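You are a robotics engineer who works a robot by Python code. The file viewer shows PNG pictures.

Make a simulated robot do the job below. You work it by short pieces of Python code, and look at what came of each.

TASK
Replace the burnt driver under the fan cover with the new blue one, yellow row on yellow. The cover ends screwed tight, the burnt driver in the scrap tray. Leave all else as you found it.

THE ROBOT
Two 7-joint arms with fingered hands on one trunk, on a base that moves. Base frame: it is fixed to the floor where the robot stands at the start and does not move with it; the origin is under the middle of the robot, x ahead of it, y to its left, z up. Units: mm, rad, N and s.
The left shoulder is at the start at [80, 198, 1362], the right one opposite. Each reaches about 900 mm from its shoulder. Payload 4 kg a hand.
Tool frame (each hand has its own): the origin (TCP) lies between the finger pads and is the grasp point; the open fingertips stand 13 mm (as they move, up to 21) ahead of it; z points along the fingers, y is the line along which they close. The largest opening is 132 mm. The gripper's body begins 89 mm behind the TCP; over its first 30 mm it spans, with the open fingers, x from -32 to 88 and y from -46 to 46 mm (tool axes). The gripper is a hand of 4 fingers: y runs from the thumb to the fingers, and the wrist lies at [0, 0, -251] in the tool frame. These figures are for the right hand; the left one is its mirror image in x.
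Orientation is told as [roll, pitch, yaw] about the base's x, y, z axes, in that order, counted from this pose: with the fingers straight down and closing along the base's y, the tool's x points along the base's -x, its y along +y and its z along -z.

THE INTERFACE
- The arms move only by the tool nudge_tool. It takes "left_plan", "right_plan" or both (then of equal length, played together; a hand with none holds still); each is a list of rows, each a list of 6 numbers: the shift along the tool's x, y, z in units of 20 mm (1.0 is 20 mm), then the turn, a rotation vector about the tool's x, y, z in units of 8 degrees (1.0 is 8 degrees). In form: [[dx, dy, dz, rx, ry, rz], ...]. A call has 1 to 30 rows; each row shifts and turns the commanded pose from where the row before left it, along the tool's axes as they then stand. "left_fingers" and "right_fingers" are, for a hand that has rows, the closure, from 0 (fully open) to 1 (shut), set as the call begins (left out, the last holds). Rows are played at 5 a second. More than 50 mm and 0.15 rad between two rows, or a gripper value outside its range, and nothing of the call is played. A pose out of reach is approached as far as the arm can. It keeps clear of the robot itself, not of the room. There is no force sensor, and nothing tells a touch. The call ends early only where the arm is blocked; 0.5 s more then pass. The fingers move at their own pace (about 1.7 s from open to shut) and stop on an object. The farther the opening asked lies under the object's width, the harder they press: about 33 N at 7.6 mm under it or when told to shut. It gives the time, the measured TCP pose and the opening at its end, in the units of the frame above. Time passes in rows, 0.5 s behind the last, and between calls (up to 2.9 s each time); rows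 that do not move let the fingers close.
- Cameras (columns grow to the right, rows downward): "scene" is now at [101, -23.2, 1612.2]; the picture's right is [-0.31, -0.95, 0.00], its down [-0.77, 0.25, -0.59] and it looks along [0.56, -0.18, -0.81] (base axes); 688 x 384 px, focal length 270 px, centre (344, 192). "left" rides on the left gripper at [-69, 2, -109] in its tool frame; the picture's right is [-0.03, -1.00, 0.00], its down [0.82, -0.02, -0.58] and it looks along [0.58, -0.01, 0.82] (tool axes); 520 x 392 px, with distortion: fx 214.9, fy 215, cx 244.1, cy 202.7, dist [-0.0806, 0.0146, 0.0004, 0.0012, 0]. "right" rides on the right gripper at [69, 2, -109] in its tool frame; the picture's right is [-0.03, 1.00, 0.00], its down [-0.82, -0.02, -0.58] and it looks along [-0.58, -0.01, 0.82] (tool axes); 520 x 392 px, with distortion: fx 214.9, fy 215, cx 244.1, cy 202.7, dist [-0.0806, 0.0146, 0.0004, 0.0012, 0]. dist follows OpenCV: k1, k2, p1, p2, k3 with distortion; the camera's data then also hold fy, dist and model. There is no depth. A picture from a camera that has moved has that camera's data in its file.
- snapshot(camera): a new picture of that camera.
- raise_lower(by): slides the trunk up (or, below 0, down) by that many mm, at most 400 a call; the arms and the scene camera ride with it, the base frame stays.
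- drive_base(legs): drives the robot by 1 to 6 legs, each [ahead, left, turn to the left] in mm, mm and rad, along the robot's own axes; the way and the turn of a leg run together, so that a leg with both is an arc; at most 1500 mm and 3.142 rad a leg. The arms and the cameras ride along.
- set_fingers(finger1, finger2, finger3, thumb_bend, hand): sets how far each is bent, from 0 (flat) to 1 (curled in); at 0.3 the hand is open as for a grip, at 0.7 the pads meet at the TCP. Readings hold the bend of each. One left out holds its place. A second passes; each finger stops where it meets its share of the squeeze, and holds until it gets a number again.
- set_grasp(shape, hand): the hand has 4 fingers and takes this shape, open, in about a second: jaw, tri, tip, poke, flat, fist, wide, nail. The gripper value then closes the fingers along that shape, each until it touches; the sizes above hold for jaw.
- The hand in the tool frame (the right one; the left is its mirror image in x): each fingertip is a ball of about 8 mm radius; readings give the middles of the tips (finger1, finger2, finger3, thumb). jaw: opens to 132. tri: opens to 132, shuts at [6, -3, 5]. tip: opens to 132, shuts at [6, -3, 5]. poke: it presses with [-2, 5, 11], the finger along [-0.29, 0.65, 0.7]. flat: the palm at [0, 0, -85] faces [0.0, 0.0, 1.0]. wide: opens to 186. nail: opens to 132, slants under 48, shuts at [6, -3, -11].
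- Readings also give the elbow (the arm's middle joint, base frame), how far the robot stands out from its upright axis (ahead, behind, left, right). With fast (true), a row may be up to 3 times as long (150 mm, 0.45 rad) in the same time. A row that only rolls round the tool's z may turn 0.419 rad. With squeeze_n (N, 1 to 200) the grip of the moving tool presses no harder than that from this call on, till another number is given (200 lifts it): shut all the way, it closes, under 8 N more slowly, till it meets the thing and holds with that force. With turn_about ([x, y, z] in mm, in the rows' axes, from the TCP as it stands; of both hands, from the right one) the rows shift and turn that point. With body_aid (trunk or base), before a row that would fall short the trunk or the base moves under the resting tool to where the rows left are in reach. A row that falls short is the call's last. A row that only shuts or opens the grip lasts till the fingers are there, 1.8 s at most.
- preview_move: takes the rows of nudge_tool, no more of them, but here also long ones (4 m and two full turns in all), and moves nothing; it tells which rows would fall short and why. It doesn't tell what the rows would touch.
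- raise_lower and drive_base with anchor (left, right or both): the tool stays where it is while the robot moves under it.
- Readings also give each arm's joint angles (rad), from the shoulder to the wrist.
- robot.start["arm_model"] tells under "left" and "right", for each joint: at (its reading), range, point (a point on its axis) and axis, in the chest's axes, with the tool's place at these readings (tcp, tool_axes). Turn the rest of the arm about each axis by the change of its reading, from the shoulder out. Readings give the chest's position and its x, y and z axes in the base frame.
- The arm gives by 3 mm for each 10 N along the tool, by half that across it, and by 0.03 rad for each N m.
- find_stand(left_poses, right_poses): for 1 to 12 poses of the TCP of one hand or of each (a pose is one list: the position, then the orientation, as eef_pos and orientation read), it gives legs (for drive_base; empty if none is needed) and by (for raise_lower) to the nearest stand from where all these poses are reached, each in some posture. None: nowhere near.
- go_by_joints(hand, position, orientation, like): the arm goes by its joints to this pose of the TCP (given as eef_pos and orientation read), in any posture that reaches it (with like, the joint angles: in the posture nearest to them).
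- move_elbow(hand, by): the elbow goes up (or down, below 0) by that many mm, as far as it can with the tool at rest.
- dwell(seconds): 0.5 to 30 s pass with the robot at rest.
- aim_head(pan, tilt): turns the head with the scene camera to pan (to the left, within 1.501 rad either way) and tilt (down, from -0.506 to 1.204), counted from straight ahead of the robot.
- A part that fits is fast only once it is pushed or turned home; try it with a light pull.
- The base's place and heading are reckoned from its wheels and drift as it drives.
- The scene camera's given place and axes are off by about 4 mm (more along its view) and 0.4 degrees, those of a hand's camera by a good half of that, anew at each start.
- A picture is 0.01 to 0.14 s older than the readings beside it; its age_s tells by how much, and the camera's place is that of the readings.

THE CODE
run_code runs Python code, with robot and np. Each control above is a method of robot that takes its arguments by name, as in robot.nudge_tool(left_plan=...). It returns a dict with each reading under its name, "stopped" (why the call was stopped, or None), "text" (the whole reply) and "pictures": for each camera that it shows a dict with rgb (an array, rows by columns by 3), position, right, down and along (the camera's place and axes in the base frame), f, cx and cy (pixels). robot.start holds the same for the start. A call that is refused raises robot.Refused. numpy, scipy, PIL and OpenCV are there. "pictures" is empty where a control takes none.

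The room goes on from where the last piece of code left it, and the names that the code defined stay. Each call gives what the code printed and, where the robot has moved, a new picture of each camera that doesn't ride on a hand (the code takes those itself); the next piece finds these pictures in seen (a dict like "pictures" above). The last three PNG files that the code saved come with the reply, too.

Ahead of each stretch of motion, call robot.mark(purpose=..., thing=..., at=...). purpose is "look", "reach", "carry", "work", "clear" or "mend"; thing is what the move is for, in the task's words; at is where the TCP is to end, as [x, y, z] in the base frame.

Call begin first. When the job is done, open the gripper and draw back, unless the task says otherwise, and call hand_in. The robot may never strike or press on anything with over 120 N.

Request:
begin()

```text
The code runs in /workdir/runs/start0.
clock: 0.0
left_eef_pos: [308.6, 72.5, 1003.8]
left_orientation: [0.0, -0.001, 0.0]
left_grip_width: 131.9
left_shape: jaw
left_bend: [0.3, 0.3, 0.3, 0.3]
left_fingertips: [[-18.3, 74.9, 4.7], [18.2, 73.2, 4.9], [17.9, -72.9, 5.3], [-18.1, -73.1, 5.3]]
left_joint angles: [-0.501, -1.058, 1.597, 1.487, 1.955, 2.742, -2.257]
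left_elbow: [54.8, 211.0, 1152.1]
right_eef_pos: [328.7, -205.4, 1017.4]
right_orientation: [0.0, 0.0, -0.001]
right_grip_width: 131.7
right_shape: jaw
right_bend: [0.3, 0.3, 0.3, 0.3]
right_fingertips: [[17.5, 74.7, 5.4], [-17.7, 74.4, 4.9], [-17.5, -74.1, 4.3], [18.5, -73.7, 5.1]]
right_joint angles: [0.035, -1.108, 1.613, 1.557, 1.847, 2.861, 0.241]
right_elbow: [41.4, -197.4, 1156.4]
trunk travel left (down, up): [-771.0, 69.0]
robot x, y, heading: [1.3, -1.8, 0.0]
stands out: [404.0, 275.0, 344.0, 289.0]
chest position: [1.4, -1.3, 1360.9]
chest axes: [[1.0, 0.0, -0.0005], [0.0, 1.0, 0.0001], [0.0005, -0.0001, 1.0]]
head pan, tilt: [-0.316, 0.942]
at 0 s; pictures: scene
```

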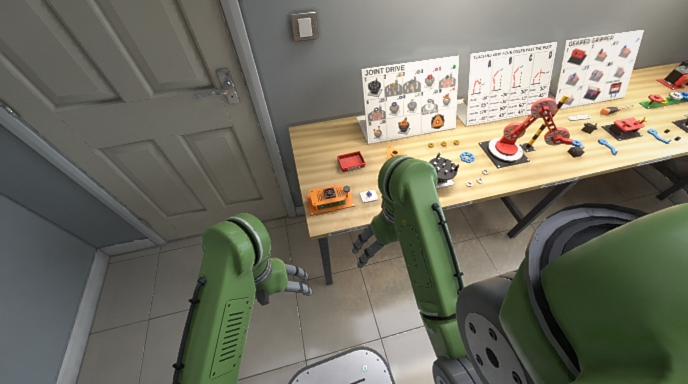

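```python
from PIL import Image
import cv2, json
s=robot.start
print(s.keys())
p=s['pictures']['scene']
print({k:v for k,v in p.items() if k!='rgb'})
print(s['arm_model'])
im=Image.fromarray(p['rgb'])
im.crop((280,120,480,250)).resize((1400,910),Image.BICUBIC).save('a.png')
im.resize((1376,768),Image.BICUBIC).save('b.png')
```

```text
dict_keys(['stopped', 'text', 'clock', 'left_eef_pos', 'left_orientation', 'left_grip_width', 'left_shape', 'left_bend', 'left_fingertips', 'left_joint angles', 'left_elbow', 'right_eef_pos', 'right_orientation', 'right_grip_width', 'right_shape', 'right_bend', 'right_fingertips', 'right_joint angles', 'right_elbow', 'trunk travel left (down, up)', 'robot x, y, heading', 'stands out', 'chest position', 'chest axes', 'head pan, tilt', 'pictures', 'arm_model'])
{'position': array([ 101. ,  -23.2, 1612.2]), 'right': array([-0.3113, -0.9503,  0.    ]), 'down': array([-0.7693,  0.252 , -0.5871]), 'along': array([ 0.5579, -0.1828, -0.8095]), 'f': 270.4, 'cx': 344.0, 'cy': 192.0, 'age_s': 0.023}
{'left': {'at': [-0.50021, -1.05749, 1.59715, 1.48737, 1.95564, 2.74174, -2.25636], 'range': [[-1.8675, 1.8675], [-1.15192, 2.16421], [-0.45379, 1.65806], [0.03491, 2.56563], [-2.86234, 2.86234], [-2.86234, 2.86234], [-3.00197, 3.00197]], 'point': [[79.2, 197.7, 100.2], [79.3, 197.7, 0.2], [-49.1, 267.9, -82.4], [53.9, 211.6, -207.9], [144.7, 162.0, -197.2], [308.1, 72.7, -105.6], [308.1, 72.7, -175.6]], 'axis': [[-0.0005, 0.0001, 1.0], [-0.4796, -0.8775, -0.0001], [-0.4796, -0.8775, -0.0001], [-0.4796, -0.8775, -0.0001], [-0.7875, 0.4305, -0.4411], [-0.5486, 0.6703, 0.4997], [-0.0006, 0.0001, 1.0]], 'slides': [False, False, False, False, False, False, False], 'tcp': [308.2, 72.6, -357.0], 'tool_axes': [[-1.0, -0.0001, -0.0006], [-0.0001, 1.0, -0.0001], [0.0006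, -0.0001, -1.0]]}, 'right': {'at': [0.03473, -1.10863, 1.61216, 1.55701, 1.84708, 2.86007, 0.24138], 'range': [[-1.8675, 1.8675], [-1.15192, 2.16421], [-0.45379, 1.65806], [0.03491, 2.56563], [-2.86234, 2.86234], [-2.86234, 2.86234], [-3.00197, 3.00197]], 'point': [[79.2, -197.3, 100.3], [79.3, -197.3, 0.2], [-70.9, -192.1, -74.7], [41.7, -196.0, -204.4], [144.7, -199.6, -190.2], [327.6, -206.0, -92.5], [327.7, -206.0, -162.5]], 'axis': [[0.0005, -0.0001, -1.0], [-0.0348, -0.9994, 0.0001], [-0.0348, -0.9994, 0.0001], [-0.0348, -0.9994, 0.0001], [0.8817, -0.0306, 0.4708], [0.8412, 0.207, -0.4995], [0.0008, -0.0001, -1.0]], 'slides': [False, False, False, False, False, False, False], 'tcp': [327.8, -206.0, -343.9], 'tool_axes': [[-1.0, 0.0, -0.0008], [0.0, 1.0, -0.0001], [0.0008, -0.0001, -1.0]]}}
at 0 s; pictures: a.png, b.png
```

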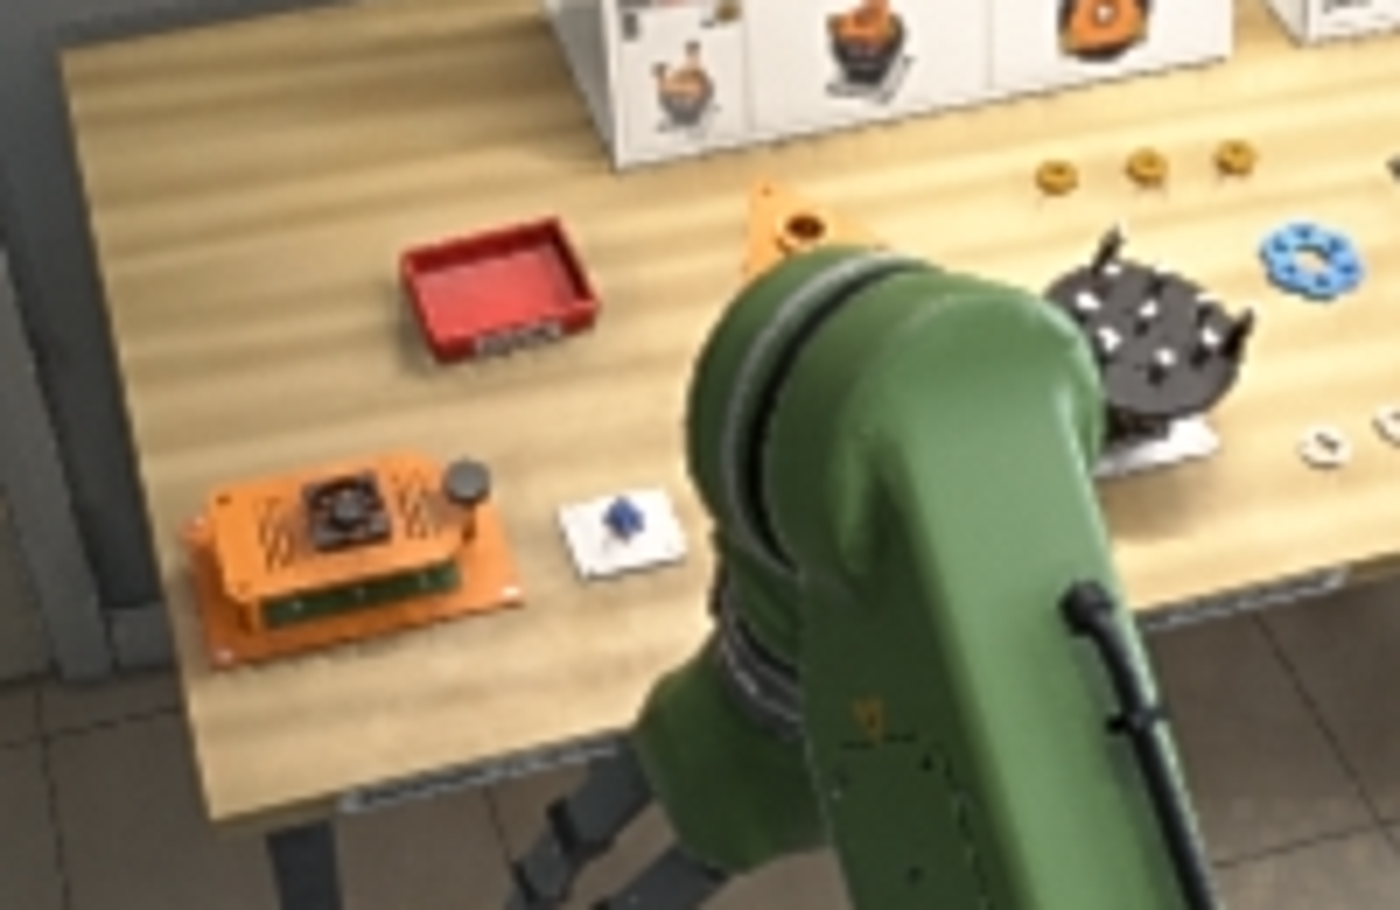

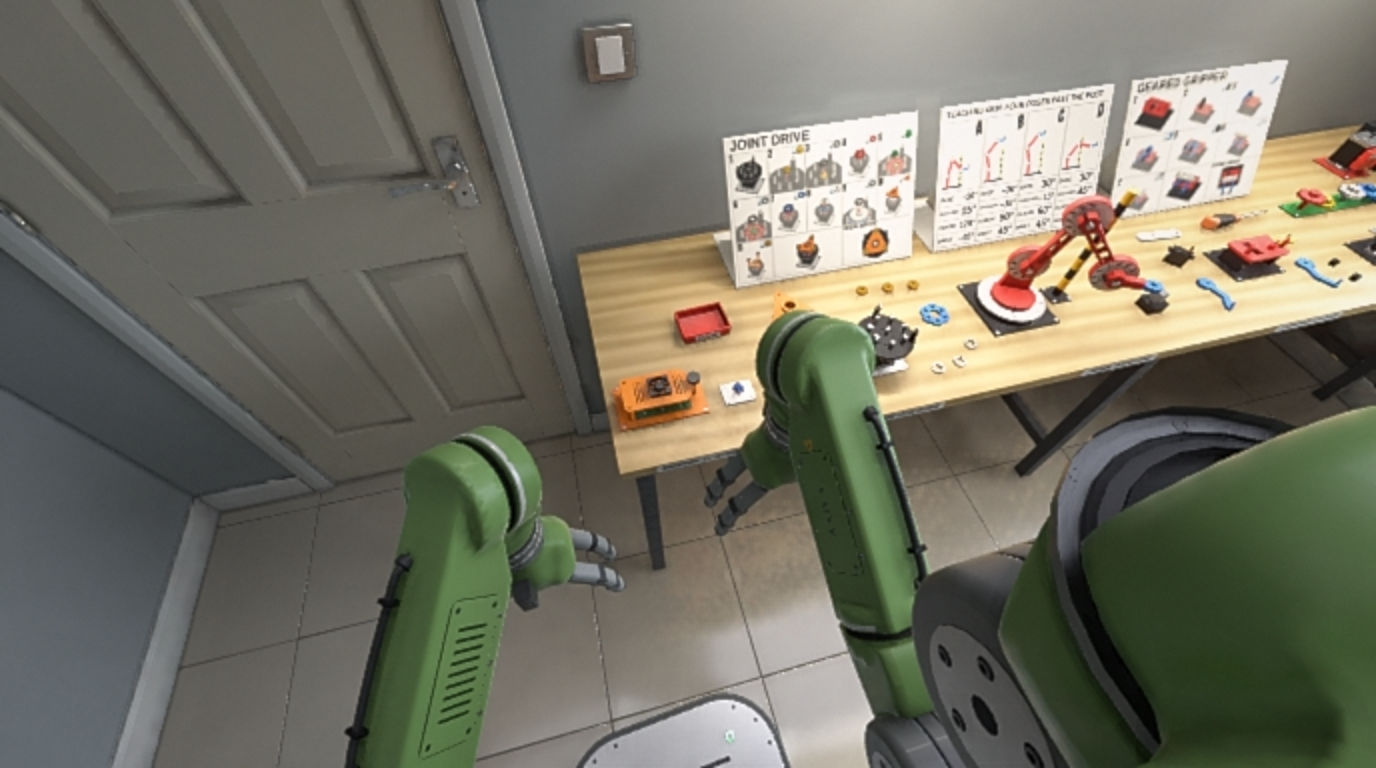

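```python
from scipy.spatial.transform import Rotation as Rot
np.set_printoptions(precision=2,suppress=True,linewidth=160)
def snap(c):
    r=robot.snapshot(camera=c); return r['pictures'][c], r
pl,r=snap('left'); pr,r=snap('right')
print({k:v for k,v in pr.items() if k!='rgb'})
Image.fromarray(pl['rgb']).resize((1040,784),Image.BICUBIC).save('a.png')
Image.fromarray(pr['rgb']).resize((1040,784),Image.BICUBIC).save('b.png')
print(r['text'])
```

```text
{'position': array([ 260.7, -205. , 1126. ]), 'right': array([0.02, 1.  , 0.  ]), 'down': array([ 0.81, -0.02,  0.58]), 'along': array([ 0.58, -0.01, -0.81]), 'f': 214.9, 'cx': 244.1, 'cy': 202.7, 'fy': 215.0, 'dist': array([-0.08,  0.01,  0.  ,  0.  ,  0.  ]), 'model': 'radial', 'age_s': 0.032}
taken
at 0 s; pictures: a.png, b.png
```

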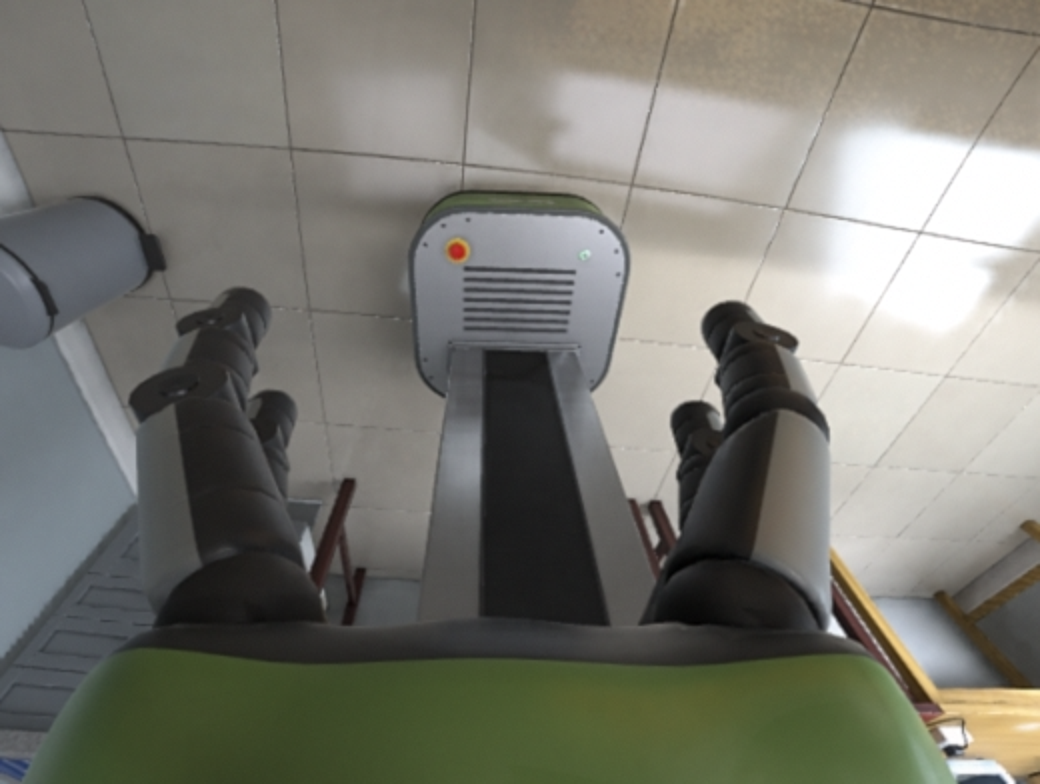

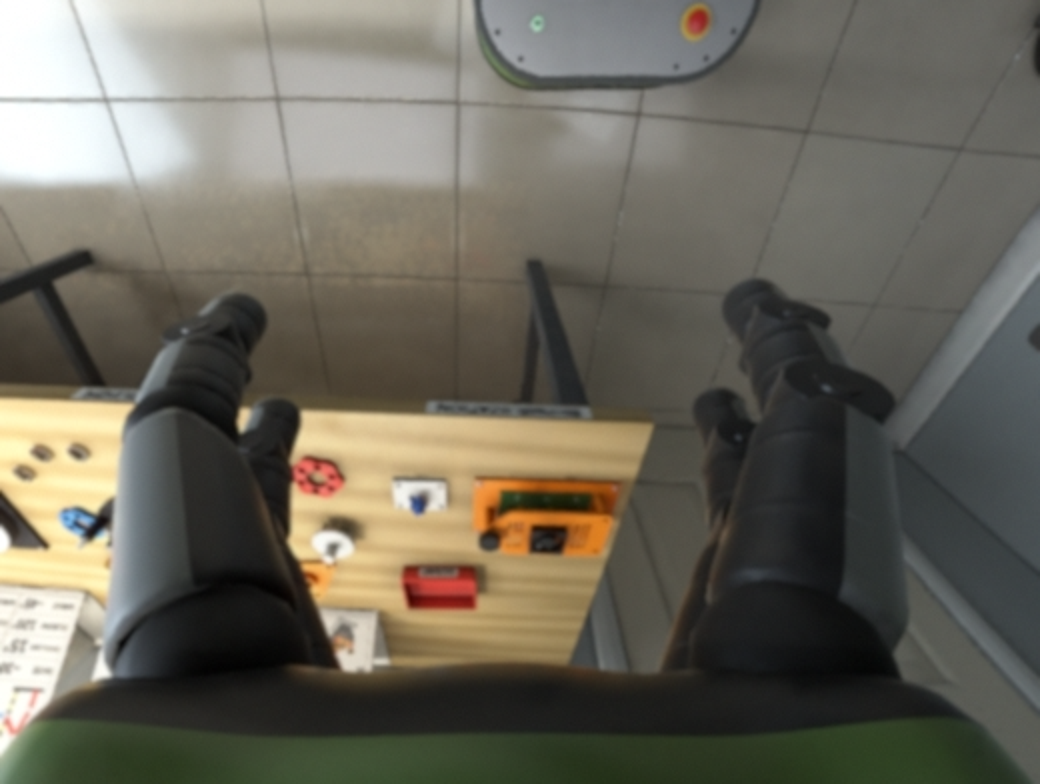

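```python
def ray(p,u,v):
    if 'dist' in p and p.get('dist') is not None:
        K=np.array([[p['f'],0,p['cx']],[0,p['fy'],p['cy']],[0,0,1.]])
        xy=cv2.undistortPointsIter(np.array([[[u,v]]],float),K,np.array(p['dist'],float),None,None,(cv2.TERM_CRITERIA_COUNT|cv2.TERM_CRITERIA_EPS,50,1e-9))[0,0]
    else: xy=[(u-p['cx'])/p['f'],(v-p['cy'])/p['f']]
    d=np.array(p['right'])*xy[0]+np.array(p['down'])*xy[1]+np.array(p['along'])
    return np.array(p['position'],float),d/np.linalg.norm(d)
def proj(p,X):
    X=np.atleast_2d(np.array(X,float))-p['position']
    z=X@p['along']; x=X@p['right']/z; y=X@p['down']/z
    if p.get('dist') is not None:
        k1,k2,p1,p2,k3=p['dist']; r2=x*x+y*y; g=1+k1*r2+k2*r2**2+k3*r2**3
        x,y=x*g+2*p1*x*y+p2*(r2+2*x*x), y*g+p1*(r2+2*y*y)+2*p2*x*y
    return np.stack([x*p['f']+p['cx'],y*p.get('fy',p['f'])+p['cy']],1)
def onz(p,u,v,z):
    o,d=ray(p,u,v); return o+d*(z-o[2])/d[2]
def tri(obs):
    A=np.zeros((3,3));b=np.zeros(3)
    R=[ray(*o) for o in obs]
    for o,d in R:
        M=np.eye(3)-np.outer(d,d);A+=M;b+=M@o
    X=np.linalg.solve(A,b)
    return X,[round(float(np.linalg.norm(np.cross(X-o,d))),1) for o,d in R]
def crop(p,box,sc,fn,grid=None,rot=False):
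    from PIL import ImageDraw
    rgb=p['rgb'] if isinstance(p,dict) else p
    x0,y0,x1,y1=box
    im=Image.fromarray(rgb).crop(box).resize(((x1-x0)*sc,(y1-y0)*sc),Image.BICUBIC)
    if grid:
        d=ImageDraw.Draw(im)
        for x in range((x0//grid+1)*grid,x1,grid):
            X=(x-x0+.5)*sc; d.line([(X,0),(X,8)],fill=(0,255,255)); d.text((X+2,8),str(x),fill=(0,255,255))
        for y in range((y0//grid+1)*grid,y1,grid):
            Y=(y-y0+.5)*sc; d.line([(0,Y),(8,Y)],fill=(0,255,255)); d.text((10,Y-4),str(y),fill=(0,255,255))
    if rot: im=im.rotate(180)
    if fn: im.save(fn)
    return im
ps0=s['pictures']['scene']; pr0=pr
def sc(x,y): return (280+x/7-.5,120+y/7-.5)
def rc(x,y): return (x/2-.5,y/2-.5)
for n,a,b in [('corner',sc(213,822),rc(655,424)),('knob',sc(466,481),rc(489,541)),('fan',sc(345,508),rc(547,540)),('blue',sc(624,515),rc(419,503)),('baseFR',sc(523,600),rc(476,479)),('baseFL',sc(213,668),rc(618,482)),('trayFL',sc(437,345),rc(476,568))]:
    print(n,tri([(ps0,*a),(pr0,*b)]))
crop(pr0,(180,190,340,320),8,'a.png',rot=True)
```

```text
corner (array([529.2 , -42.64, 785.13]), [0.3, 0.3])
knob (array([ 656.74, -213.79,  826.49]), [0.8, 0.8])
fan (array([ 661.59, -149.31,  823.32]), [0.2, 0.2])
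blue (array([ 633.86, -294.61,  790.37]), [0.3, 0.3])
baseFR (array([ 604.55, -227.58,  782.28]), [0.0, 0.0])
baseFL (array([619.08, -64.31, 776.61]), [0.9, 0.9])
trayFL (array([ 792.81, -238.63,  771.76]), [2.9, 2.9])
at 0 s; pictures: a.png
```

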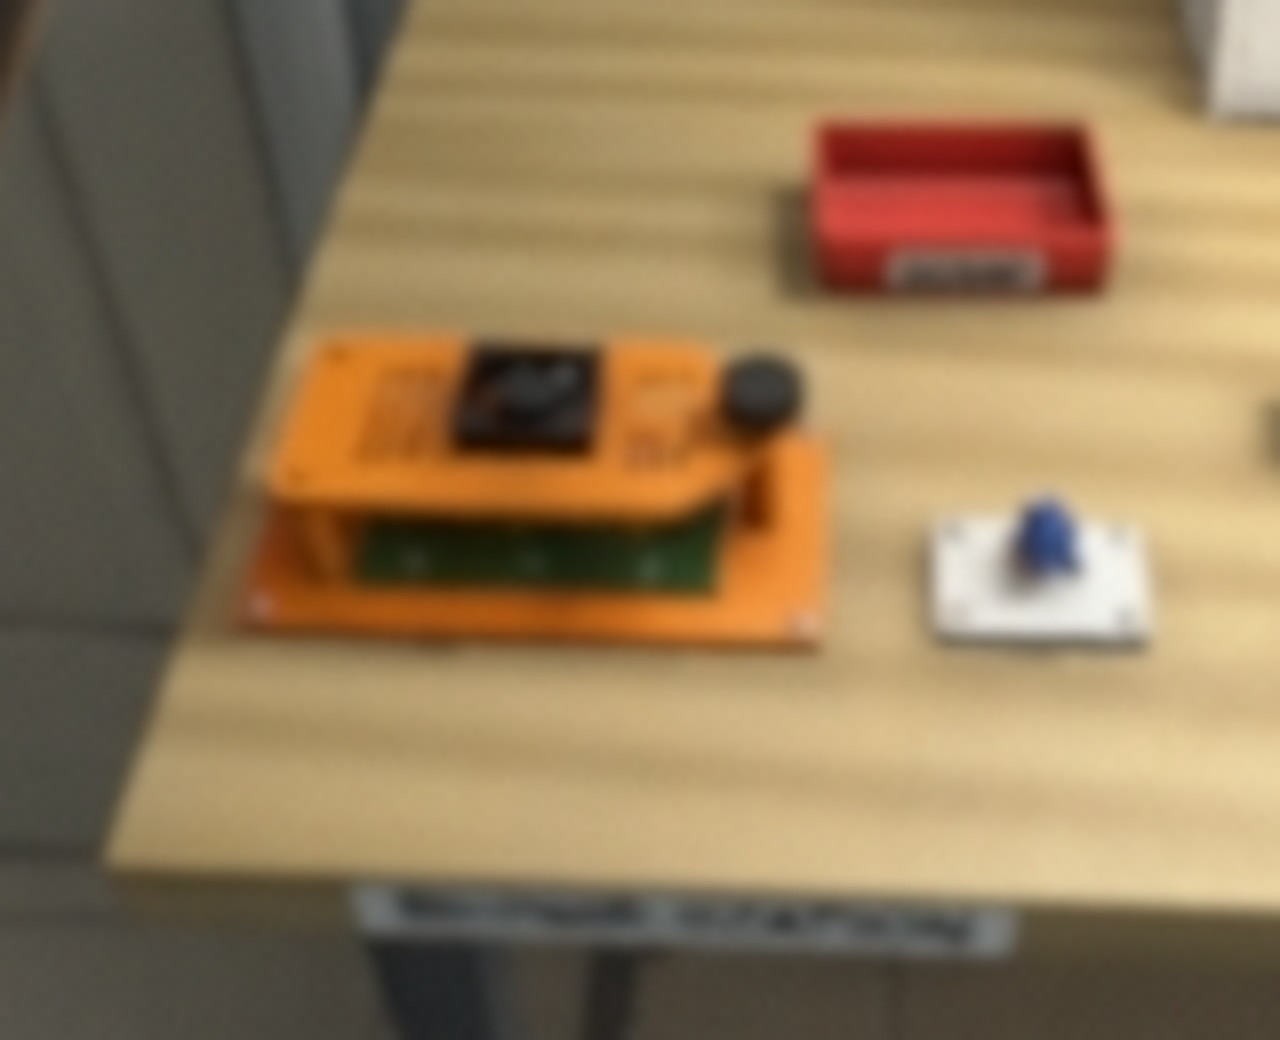

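```python
for n,uv in [('edgeL',(310,236.5)),('edgeM',(470,203)),('edgeR',(687,154)),('backL',(289,127)),('trayA',sc(402,262)),('trayB',sc(556,220)),('trayC',sc(598,300)),('trayD',sc(440,345))]:
    print(n,onz(ps0,*uv,777 if n[:4]!='tray' else 800))
print('foot',onz(ps0,329,284,0),onz(pr0,267,131,0),'foot2',onz(ps0,511,236,0),onz(pr0,44,129,0))
for z in (150,200,250,300):
    print(z,'basefront',onz(ps0,350,348,z),onz(pr0,300,39,z),onz(pl,260,105,z),onz(pl,207,140,z),onz(pl,313,140,z))
AM=s['arm_model']
def fk(hand,q,allpts=False):
    m=AM[hand]; R=np.eye(3); t=np.zeros(3); pts=[]
    for i in range(7):
        a=np.array(m['axis'][i]);p=np.array(m['point'][i])
        pts.append(R@p+t)
        Ri=Rot.from_rotvec(a/np.linalg.norm(a)*(q[i]-m['at'][i])).as_matrix()
        t=R@(p-Ri@p)+t; R=R@Ri
    P=R@np.array(m['tcp'])+t; Rt=R@np.array(m['tool_axes']).T
    return (P,Rt,pts) if allpts else (P,Rt)
R0=np.diag([-1.,1,-1])
def ori2R(o): return Rot.from_euler('xyz',o).as_matrix()@R0
def R2ori(R): return Rot.from_matrix(R@R0.T).as_euler('xyz')
print(robot.find_stand(left_poses=[[660,-150,800,0,0,0],[634,-295,790,0,0,0],[820,-280,830,0,0,0]],right_poses=[[657,-214,820,0,0,0],[660,-150,820,0,0,0]])['text'])
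```

```text
edgeL [534.62 -43.33 777.  ]
edgeM [ 483.38 -639.91  777.  ]
edgeR [  412.49 -1658.76   777.  ]
backL [1108.37  -85.78  777.  ]
trayA [ 838.41 -234.33  800.  ]
trayB [ 842.43 -331.63  800.  ]
trayC [ 774.77 -332.74  800.  ]
trayD [ 770.62 -235.76  800.  ]
foot [601.67 -94.04   0.  ] [604.25 -91.62   0.  ] foot2 [  529.34 -1321.29     0.  ] [  536.09 -1311.98     0.  ]
150 basefront [237.47 -97.7  150.  ] [209.82   6.23 150.  ] [200.04   4.12 150.  ] [ 42.99 237.04 150.  ] [  56.67 -249.84  150.  ]
200 basefront [232.8  -95.15 200.  ] [212.43  -4.59 200.  ] [209.19   7.82 200.  ] [ 60.3  228.64 200.  ] [  73.27 -232.94  200.  ]
250 basefront [228.14 -92.6  250.  ] [215.03 -15.41 250.  ] [218.34  11.53 250.  ] [ 77.61 220.24 250.  ] [  89.86 -216.04  250.  ]
300 basefront [223.47 -90.06 300.  ] [217.64 -26.23 300.  ] [227.49  15.23 300.  ] [ 94.92 211.84 300.  ] [ 106.46 -199.14  300.  ]
legs: [[225.0, -225.0, 0.0]]
by: -200.0
at 0 s; pictures: scene
```

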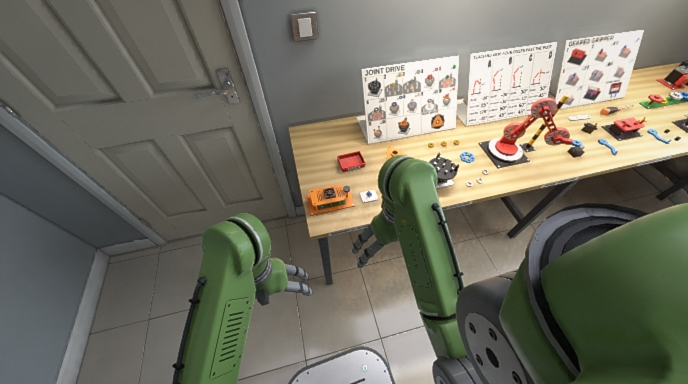

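```python
from scipy.optimize import least_squares
def ik(hand,P,R,q0,w=0.02):
    lo,hi=np.array(AM[hand]['range']).T
    q0=np.clip(q0,lo+1e-3,hi-1e-3)
    def f(q):
        p,r=fk(hand,q)
        return np.r_[(p-P)/100,Rot.from_matrix(r@R.T).as_rotvec(),w*(q-q0)]
    r=least_squares(f,q0,bounds=(lo,hi))
    q=r.x
    def f2(qq):
        p,r=fk(hand,qq)
        return np.r_[(p-P)/100,Rot.from_matrix(r@R.T).as_rotvec(),1e-3*(qq-q)]
    r=least_squares(f2,q,bounds=(lo,hi))
    return r.x,np.linalg.norm(r.fun[:6])
def chestpose(x,y,h,z): return np.array([x,y,z]),Rot.from_euler('z',h).as_matrix()
for st in [(225,-225,-.087,1161),(225,-200,-.087,1211),(240,-200,-.087,1261),(200,-180,-.087,1211)]:
    c,Rc=chestpose(*st); print(st)
    for hand,P in [('left',[660,-150,800]),('left',[660,-150,930]),('left',[634,-295,790]),('left',[805,-283,820]),('right',[657,-214,820]),('right',[660,-150,820]),('right',[660,-150,900])]:
        q,e=ik(hand,Rc.T@(np.array(P)-c),Rc.T@ori2R([0,0,-.087]),np.array(AM[hand]['at']))
        print('  ',hand,P,q,round(e,3),c+Rc@fk(hand,q,True)[2][3])
```

```text
(225, -225, -0.087, 1161)
   left [660, -150, 800] [-0.24 -0.58  1.55  1.04  2.    2.69 -2.47] 0.0 [383.92 -56.24 954.71]
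   left [660, -150, 930] [-0.24 -0.73  1.66  1.44  1.84  2.86 -2.63] 0.33 [363.82 -49.41 964.41]
   left [634, -295, 790] [-0.61 -0.28  1.29  1.    1.98  2.71 -2.13] 0.0 [ 410.5  -109.15  941.98]
   left [805, -283, 820] [-0.39  0.46  0.8   0.68  2.14  2.53 -2.19] 0.0 [ 540.35 -147.29  994.52]
   right [657, -214, 820] [-0.61 -0.16  1.31  0.91  1.85  2.86  0.89] 0.0 [ 409.44 -357.46  959.58]
   right [660, -150, 820] [-0.73  0.07  1.09  0.9   1.85  2.86  1.  ] 0.0 [ 430.71 -321.15  959.58]
   right [660, -150, 900] [-0.73  0.08  1.55  0.43  1.85  2.86  1.  ] 0.0 [ 430.69 -321.13 1039.58]
(225, -200, -0.087, 1211)
   left [660, -150, 800] [-0.3  -0.48  1.3   1.13  2.13  2.53 -2.28] 0.0 [385.42 -36.49 973.4 ]
   left [660, -150, 930] [-0.3  -0.62  1.66  1.17  1.84  2.86 -2.56] 0.16 [ 381.13  -34.7  1020.03]
   left [634, -295, 790] [-0.65 -0.17  1.07  1.03  2.16  2.49 -1.9 ] 0.0 [413.38 -93.91 968.83]
   left [805, -283, 820] [-0.43  0.51  0.64  0.66  2.3   2.3  -1.98] 0.0 [ 539.86 -133.34 1030.56]
   right [657, -214, 820] [-0.56 -0.13  0.99  1.19  1.88  2.83  0.87] 0.0 [ 401.44 -344.85  962.14]
   right [660, -150, 820] [-0.68  0.04  0.87  1.12  1.95  2.75  1.06] 0.0 [ 420.5  -312.73  968.77]
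   right [660, -150, 900] [-0.68 -0.04  1.38  0.72  1.85  2.86  0.96] 0.0 [ 423.33 -310.79 1039.58]
(240, -200, -0.087, 1261)
   left [660, -150, 800] [-0.32 -0.51  1.16  1.19  2.27  2.34 -2.12] 0.0 [ 381.53  -29.55 1003.34]
   left [660, -150, 930] [-0.32 -0.62  1.66  1.01  1.86  2.85 -2.53] 0.0 [ 397.06  -36.26 1070.54]
   left [634, -295, 790] [-0.68 -0.21  0.98  1.05  2.31  2.29 -1.73] 0.0 [ 413.97  -84.36 1001.46]
   left [805, -283, 820] [-0.44  0.44  0.61  0.68  2.39  2.15 -1.88] 0.0 [ 539.82 -128.54 1057.73]
   right [657, -214, 820] [-0.58 -0.2   0.93  1.21  2.14  2.52  1.15] 0.0 [ 394.48 -354.09  995.09]
   right [660, -150, 820] [-0.7  -0.04  0.84  1.11  2.18  2.47  1.31] 0.0 [ 415.62 -323.   1002.68]
   right [660, -150, 900] [-0.7  -0.06  1.1   1.02  1.85  2.86  0.98] 0.0 [ 426.47 -315.32 1039.58]
(200, -180, -0.087, 1211)
   left [660, -150, 800] [-0.33 -0.33  1.22  1.04  2.14  2.52 -2.24] 0.0 [387.65 -30.17 975.06]
   left [660, -150, 930] [-0.33 -0.42  1.66  0.92  1.84  2.86 -2.54] 0.109 [ 389.15  -30.81 1036.74]
   left [634, -295, 790] [-0.65 -0.02  0.98  0.95  2.2   2.45 -1.87] 0.0 [411.25 -93.81 975.96]
   left [805, -283, 820] [-0.44  0.72  0.45  0.57  2.38  2.17 -1.89] 0.0 [ 539.22 -129.91 1054.28]
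   right [657, -214, 820] [-0.49 -0.08  0.97  1.14  1.93  2.77  0.85] 0.0 [ 391.49 -327.9   967.01]
   right [660, -150, 820] [-0.62  0.08  0.86  1.07  2.    2.7   1.04] 0.0 [ 408.75 -297.37  973.8 ]
   right [660, -150, 900] [-0.62  0.02  1.32  0.72  1.85  2.86  0.89] 0.0 [ 413.19 -294.75 1039.58]
at 0 s; pictures: none, as the robot has not moved
```

```python
robot.mark(purpose='reach',thing='fan cover',at=[549,-433,1017])
r=robot.drive_base(legs=[[248,-189,-0.087]])
print(r['text'])
pl,_=snap('left'); pr,_=snap('right')
pl1,pr1=pl,pr
Image.fromarray(pl['rgb']).resize((1040,784),Image.BICUBIC).save('a.png')
Image.fromarray(pr['rgb']).resize((1040,784),Image.BICUBIC).save('b.png')
```

```text
clock: 2.6
left_eef_pos: [549.2, -155.5, 1003.3]
left_orientation: [0.002, 0.001, -0.086]
left_grip_width: 131.9
left_shape: jaw
left_bend: [0.3, 0.3, 0.3, 0.3]
left_fingertips: [[-18.3, 74.9, 4.7], [18.2, 73.2, 4.9], [17.9, -72.9, 5.3], [-18.1, -73.1, 5.3]]
left_joint angles: [-0.501, -1.056, 1.599, 1.484, 1.955, 2.744, -2.257]
left_elbow: [308.5, 6.4, 1155.4]
right_eef_pos: [545.7, -432.8, 1017.0]
right_orientation: [0.002, 0.002, -0.086]
right_grip_width: 131.7
right_shape: jaw
right_bend: [0.3, 0.3, 0.3, 0.3]
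right_fingertips: [[17.5, 74.7, 5.4], [-17.7, 74.4, 4.9], [-17.5, -74.1, 4.3], [18.5, -73.7, 5.1]]
right_joint angles: [0.035, -1.108, 1.613, 1.555, 1.847, 2.861, 0.241]
right_elbow: [256.7, -398.3, 1154.6]
trunk travel left (down, up): [-771.0, 69.0]
robot x, y, heading: [230.3, -200.2, -0.088]
stands out: [406.0, 275.0, 343.0, 290.0]
chest position: [235.4, -201.6, 1360.7]
chest axes: [[0.9963, -0.086, -0.0017], [0.086, 0.9963, 0.0009], [0.0016, -0.0011, 1.0]]
head pan, tilt: [-0.316, 0.942]
at 3 s; pictures: scene, a.png, b.png
```

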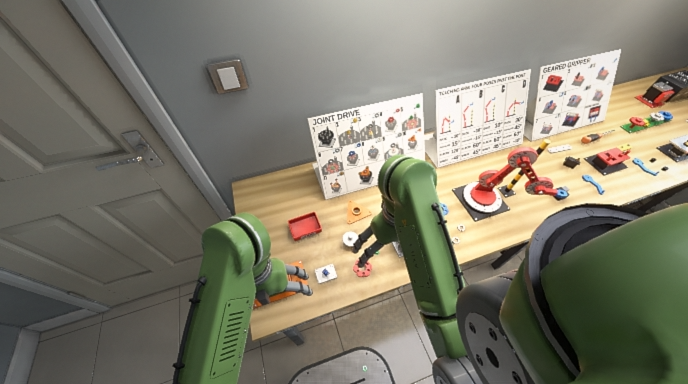

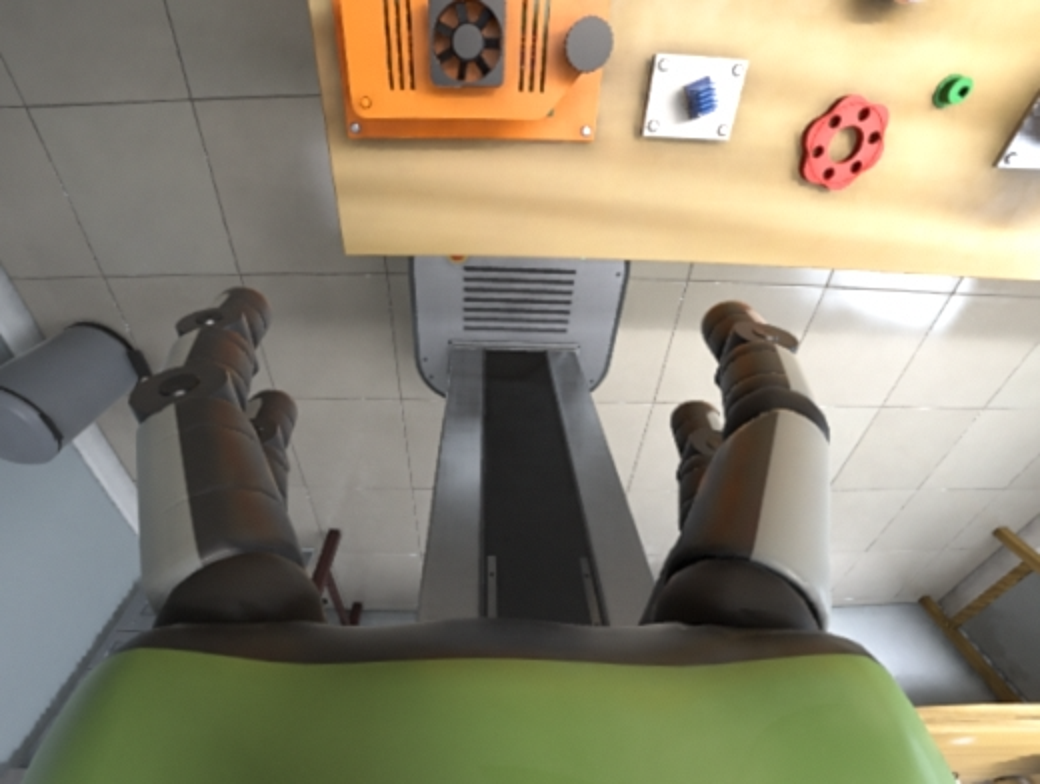

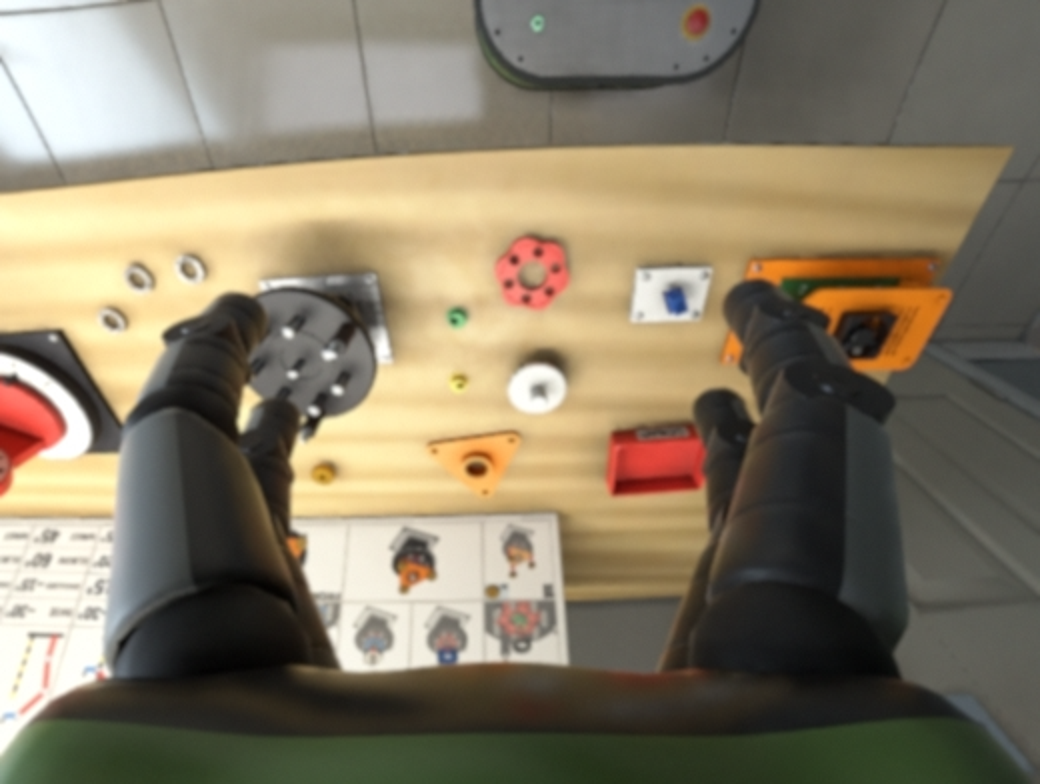

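```python
ps1=seen['scene']
crop(pl1,(160,0,320,80),8,'a.png',grid=10)
crop(pl1,(310,15,390,80),14,'b.png',grid=10)
crop(pr1,(290,115,490,255),6,'c.png',grid=10)
print(pl1['position'],pr1['position'])
```

```text
[ 617.7 -159.3 1111.5] [ 476.6 -428.6 1126.4]
at 3 s; pictures: a.png, b.png, c.png
```

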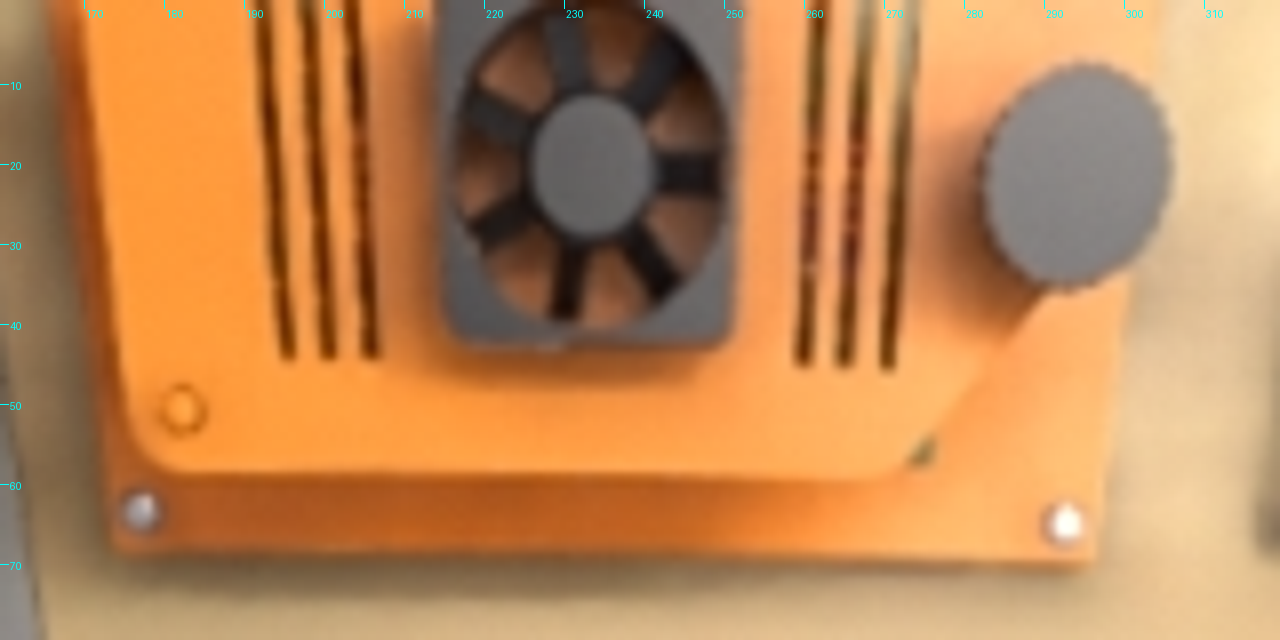

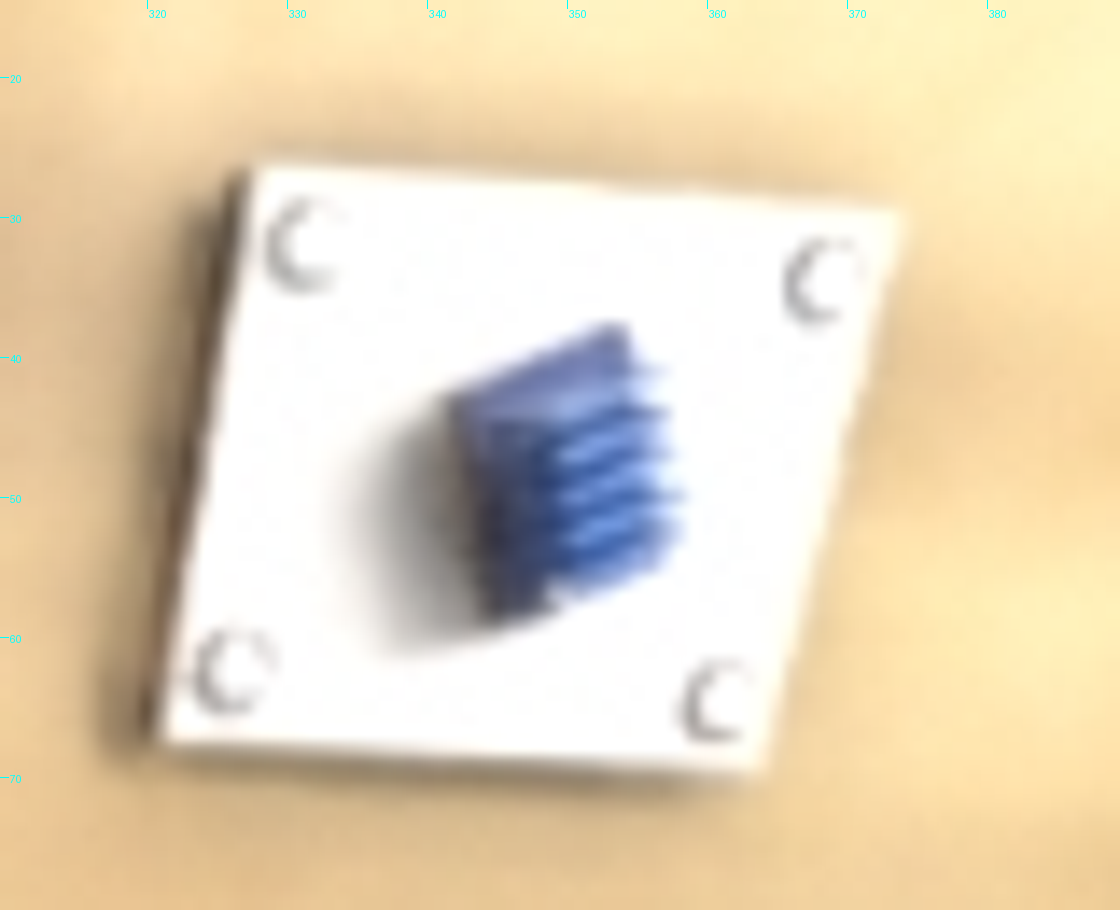

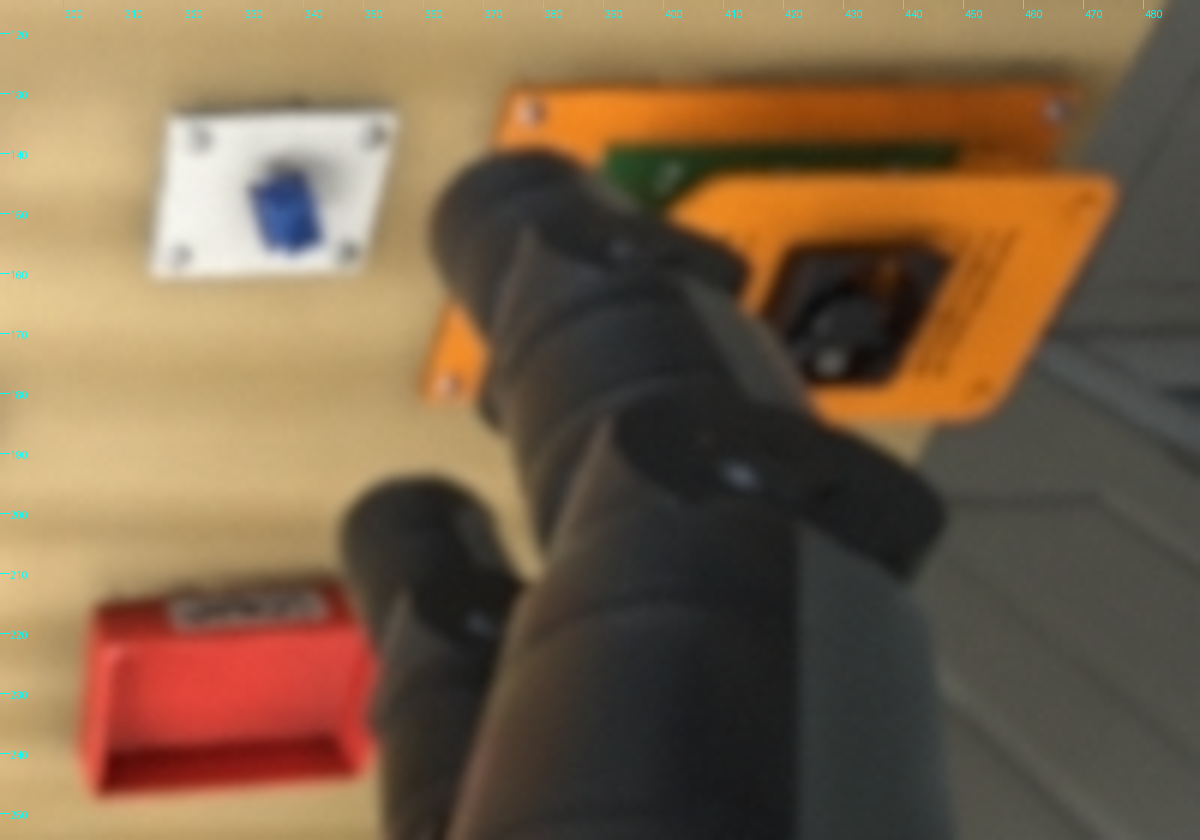

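```python
def cp(box,k): return lambda x,y:(box[0]+x/k-.5,box[1]+y/k-.5)
A=cp((160,0),8);B=cp((310,15),14);C=cp((290,115),6)
for n,a,b in [('screwFL',A(140,511),C(1057,110)),('screwFR',A(1066,524),C(531,111)),('pinF',A(183,410),C(1086,203)),('fanhub',A(592,165),C(845,322)),('fanFL',A(447,345),C(953,255)),
  ('padFL',B(160,742),C(397,112)),('padFR',B(765,772),C(170,116)),('padBR',B(905,208),C(151,275)),('padBL',B(252,163),C(361,272)),('sink',B(615,490),C(290,225))]:
    print(n,tri([(pl1,*a),(pr1,*b)]))
for z in (820,826,832):
    print(z,'knob',onz(pl1,*A(1076,176),z),onz(pl1,*A(982,180),z),onz(pl1,*A(1171,170),z),onz(pl1,*A(1085,62),z),onz(pl1,*A(1066,291),z))
    print('fan',onz(pl1,*A(592,165),z),onz(pl1,*A(440,165),z),onz(pl1,*A(742,170),z),onz(pl1,*A(592,348),z))
print(tri([(pl1,*A(1076,176)),(pr0,*rc(489,541)),(ps0,*sc(466,481))]))
print(tri([(pl1,*A(592,165)),(pr0,*rc(547,540)),(ps0,*sc(345,508))]))
print(tri([(pl1,*A(140,511)),(pr0,340-260/8-.5,320-605/8-.5)]),tri([(pl1,*A(1066,524)),(pr0,340-805/8-.5,320-622/8-.5)]))
print([onz(pr1,*C(*x),797) for x in [(95,636),(355,622),(372,773),(95,798)]])
```

```text
screwFL (array([613.76, -70.15, 788.72]), [2.1, 2.1])
screwFR (array([ 602.82, -221.51,  784.25]), [1.0, 1.0])
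pinF (array([625.65, -88.71, 825.09]), [2.3, 2.3])
fanhub (array([ 649.98, -149.34,  831.79]), [0.8, 0.8])
fanFL (array([ 631.44, -128.56,  833.99]), [0.6, 0.6])
padFL (array([ 599.07, -259.34,  784.96]), [0.4, 0.4])
padFR (array([ 595.19, -320.33,  781.72]), [0.1, 0.1])
padBR (array([ 640.79, -322.78,  783.24]), [0.4, 0.4])
padBL (array([ 644.9 , -262.28,  785.93]), [0.2, 0.2])
sink (array([ 619.79, -292.12,  803.3 ]), [1.0, 1.0])
820 knob [ 647.38 -214.42  820.  ] [ 647.48 -201.73  820.  ] [ 647.56 -227.26  820.  ] [ 659.85 -214.99  820.  ] [ 634.18 -213.7   820.  ]
fan [ 652.11 -149.31  820.  ] [ 653.56 -128.88  820.  ] [ 650.28 -169.42  820.  ] [ 630.95 -147.6   820.  ]
826 knob [ 646.77 -213.29  826.  ] [ 646.86 -200.85  826.  ] [ 646.95 -225.86  826.  ] [ 658.99 -213.85  826.  ] [ 633.84 -212.58  826.  ]
fan [ 651.4  -149.51  826.  ] [ 652.83 -129.5   826.  ] [ 649.61 -169.21  826.  ] [ 630.67 -147.84  826.  ]
832 knob [ 646.16 -212.16  832.  ] [ 646.25 -199.98  832.  ] [ 646.34 -224.46  832.  ] [ 658.12 -212.7   832.  ] [ 633.5  -211.46  832.  ]
fan [ 650.69 -149.72  832.  ] [ 652.09 -130.13  832.  ] [ 648.94 -169.    832.  ] [ 630.4  -148.08  832.  ]
(array([ 647.17, -212.12,  835.5 ]), [1.5, 2.3, 2.7])
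(array([ 652.28, -149.37,  831.98]), [1.6, 1.9, 3.1])
(array([615.62, -72.1 , 791.29]), [0.2, 0.2]) (array([ 604.19, -222.59,  790.68]), [1.8, 1.8])
[array([ 764.16, -336.21,  797.  ]), array([ 768.59, -248.26,  797.  ]), array([ 843.4 , -228.81,  797.  ]), array([ 843.19, -331.72,  797.  ])]
at 3 s; pictures: none, as the robot has not moved
```

```python
ST={}
def upd(r):
    for k,v in r.items():
        if k not in('text','pictures'): ST[k]=v
    return r
upd(r)
def pose(h): return np.array(ST[h+'_eef_pos'],float),ori2R(ST[h+'_orientation'])
def show(hs=('left','right')):
    for h in hs:
        print(h,ST[h+'_eef_pos'],ST[h+'_orientation'],'w',ST[h+'_grip_width'],'q',ST[h+'_joint angles'],'\n   tips',ST[h+'_fingertips'],'bend',ST[h+'_bend'])
    print('stopped',ST['stopped'],'t',ST['clock'],'chest',ST['chest position'])
def Ry(yaw): return ori2R([0,0,yaw])
def rows_from(P,R,poses):
    rows=[]
    for Pn,Rn in poses:
        d=R.T@(Pn-P); w=Rot.from_matrix(R.T@Rn).as_rotvec()
        rows.append([float(x) for x in np.r_[d/20,w/np.radians(8)]]); P,R=Pn,Rn
    return rows
def ease(n):
    t=np.arange(1,n+1)/n
    return t if n<3 else 0.5*t+0.5*(3*t*t-2*t**3)
def path(h,P1,R1=None,n=None,via=None,dyaw=None,step=35,astep=0.11,start=None):
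    P0,Rs=pose(h) if start is None else start
    P1=np.array(P1,float)
    if R1 is None: R1=Rs
    if dyaw is not None: Rs2=Rot.from_euler('z',dyaw).as_matrix()@Rs
    else: Rs2=Rs
    w=Rot.from_matrix(R1@Rs2.T).as_rotvec()
    ctrl=[P0]+[np.array(v,float) for v in (via or [])]+[P1]
    def bez(t):
        c=list(ctrl)
        while len(c)>1: c=[a*(1-t)+b*t for a,b in zip(c[:-1],c[1:])]
        return c[0]
    ts=np.linspace(0,1,201); pts=np.array([bez(t) for t in ts]); L=np.r_[0,np.cumsum(np.linalg.norm(np.diff(pts,axis=0),axis=1))]
    if n is None: n=max(1,int(np.ceil(max(L[-1]/step,(np.linalg.norm(w)+abs(dyaw or 0))/astep))))
    out=[]
    for e in ease(n):
        t=np.interp(e*L[-1],L,ts) if L[-1]>1e-6 else e
        out.append((bez(t),Rot.from_rotvec(w*e).as_matrix()@Rot.from_euler('z',(dyaw or 0)*e).as_matrix()@Rs))
    return rows_from(P0,Rs,out)
def nudge(**k):
    r=upd(robot.nudge_tool(**k))
    if r['stopped']: print('STOPPED',r['stopped'])
    return r
H=-0.087
robot.mark(purpose='reach',thing='thumbscrew of the fan cover',at=[646,-212,900])
upd(robot.raise_lower(by=-85)); 
upd(robot.set_grasp(shape='tri',hand='right'))
show()
lp=path('left',[650,-10,905],Ry(H+np.pi/2),n=16,via=[[640,-110,915]])
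rp=path('right',[640,-235,905],Ry(H-np.pi/2),n=16)
print(robot.preview_move(left_plan=lp,right_plan=rp)['text'])
pl2,_=snap('left');pr2,_=snap('right')
Image.fromarray(pl2['rgb']).resize((1040,784),Image.BICUBIC).save('a.png')
Image.fromarray(pr2['rgb']).resize((1040,784),Image.BICUBIC).save('b.png')
```

```text
left [548.2, -154.8, 918.3] [0.001, 0.001, -0.086] w 131.9 q [-0.501, -1.033, 1.564, 1.499, 1.946, 2.752, -2.265] 
   tips [[-18.3, 74.9, 4.7], [18.2, 73.2, 4.9], [17.9, -72.9, 5.3], [-18.1, -73.1, 5.3]] bend [0.3, 0.3, 0.3, 0.3]
right [543.9, -433.9, 931.1] [0.0, 0.0, -0.086] w 131.7 q [0.035, -1.082, 1.576, 1.573, 1.829, 2.88, 0.223] 
   tips [[17.5, 74.7, 5.4], [-17.7, 74.4, 4.9], [-17.5, -74.1, 4.3], [18.5, -73.7, 5.1]] bend [0.3, 0.3, 0.3, 0.3]
stopped None t 5.1 chest [235.0, -200.6, 1281.0]
every row is in reach
left fingertips at the last pose, as now bent (base frame): [[578.0, 15.0, 901.0], [575.0, -21.0, 901.0], [722.0, -34.0, 901.0], [725.0, 2.0, 901.0]]
right fingertips at the last pose, as now bent (base frame): [[715.0, -223.0, 901.0], [712.0, -259.0, 901.0], [564.0, -247.0, 901.0], [567.0, -211.0, 901.0]]
at 5 s; pictures: scene, a.png, b.png
```

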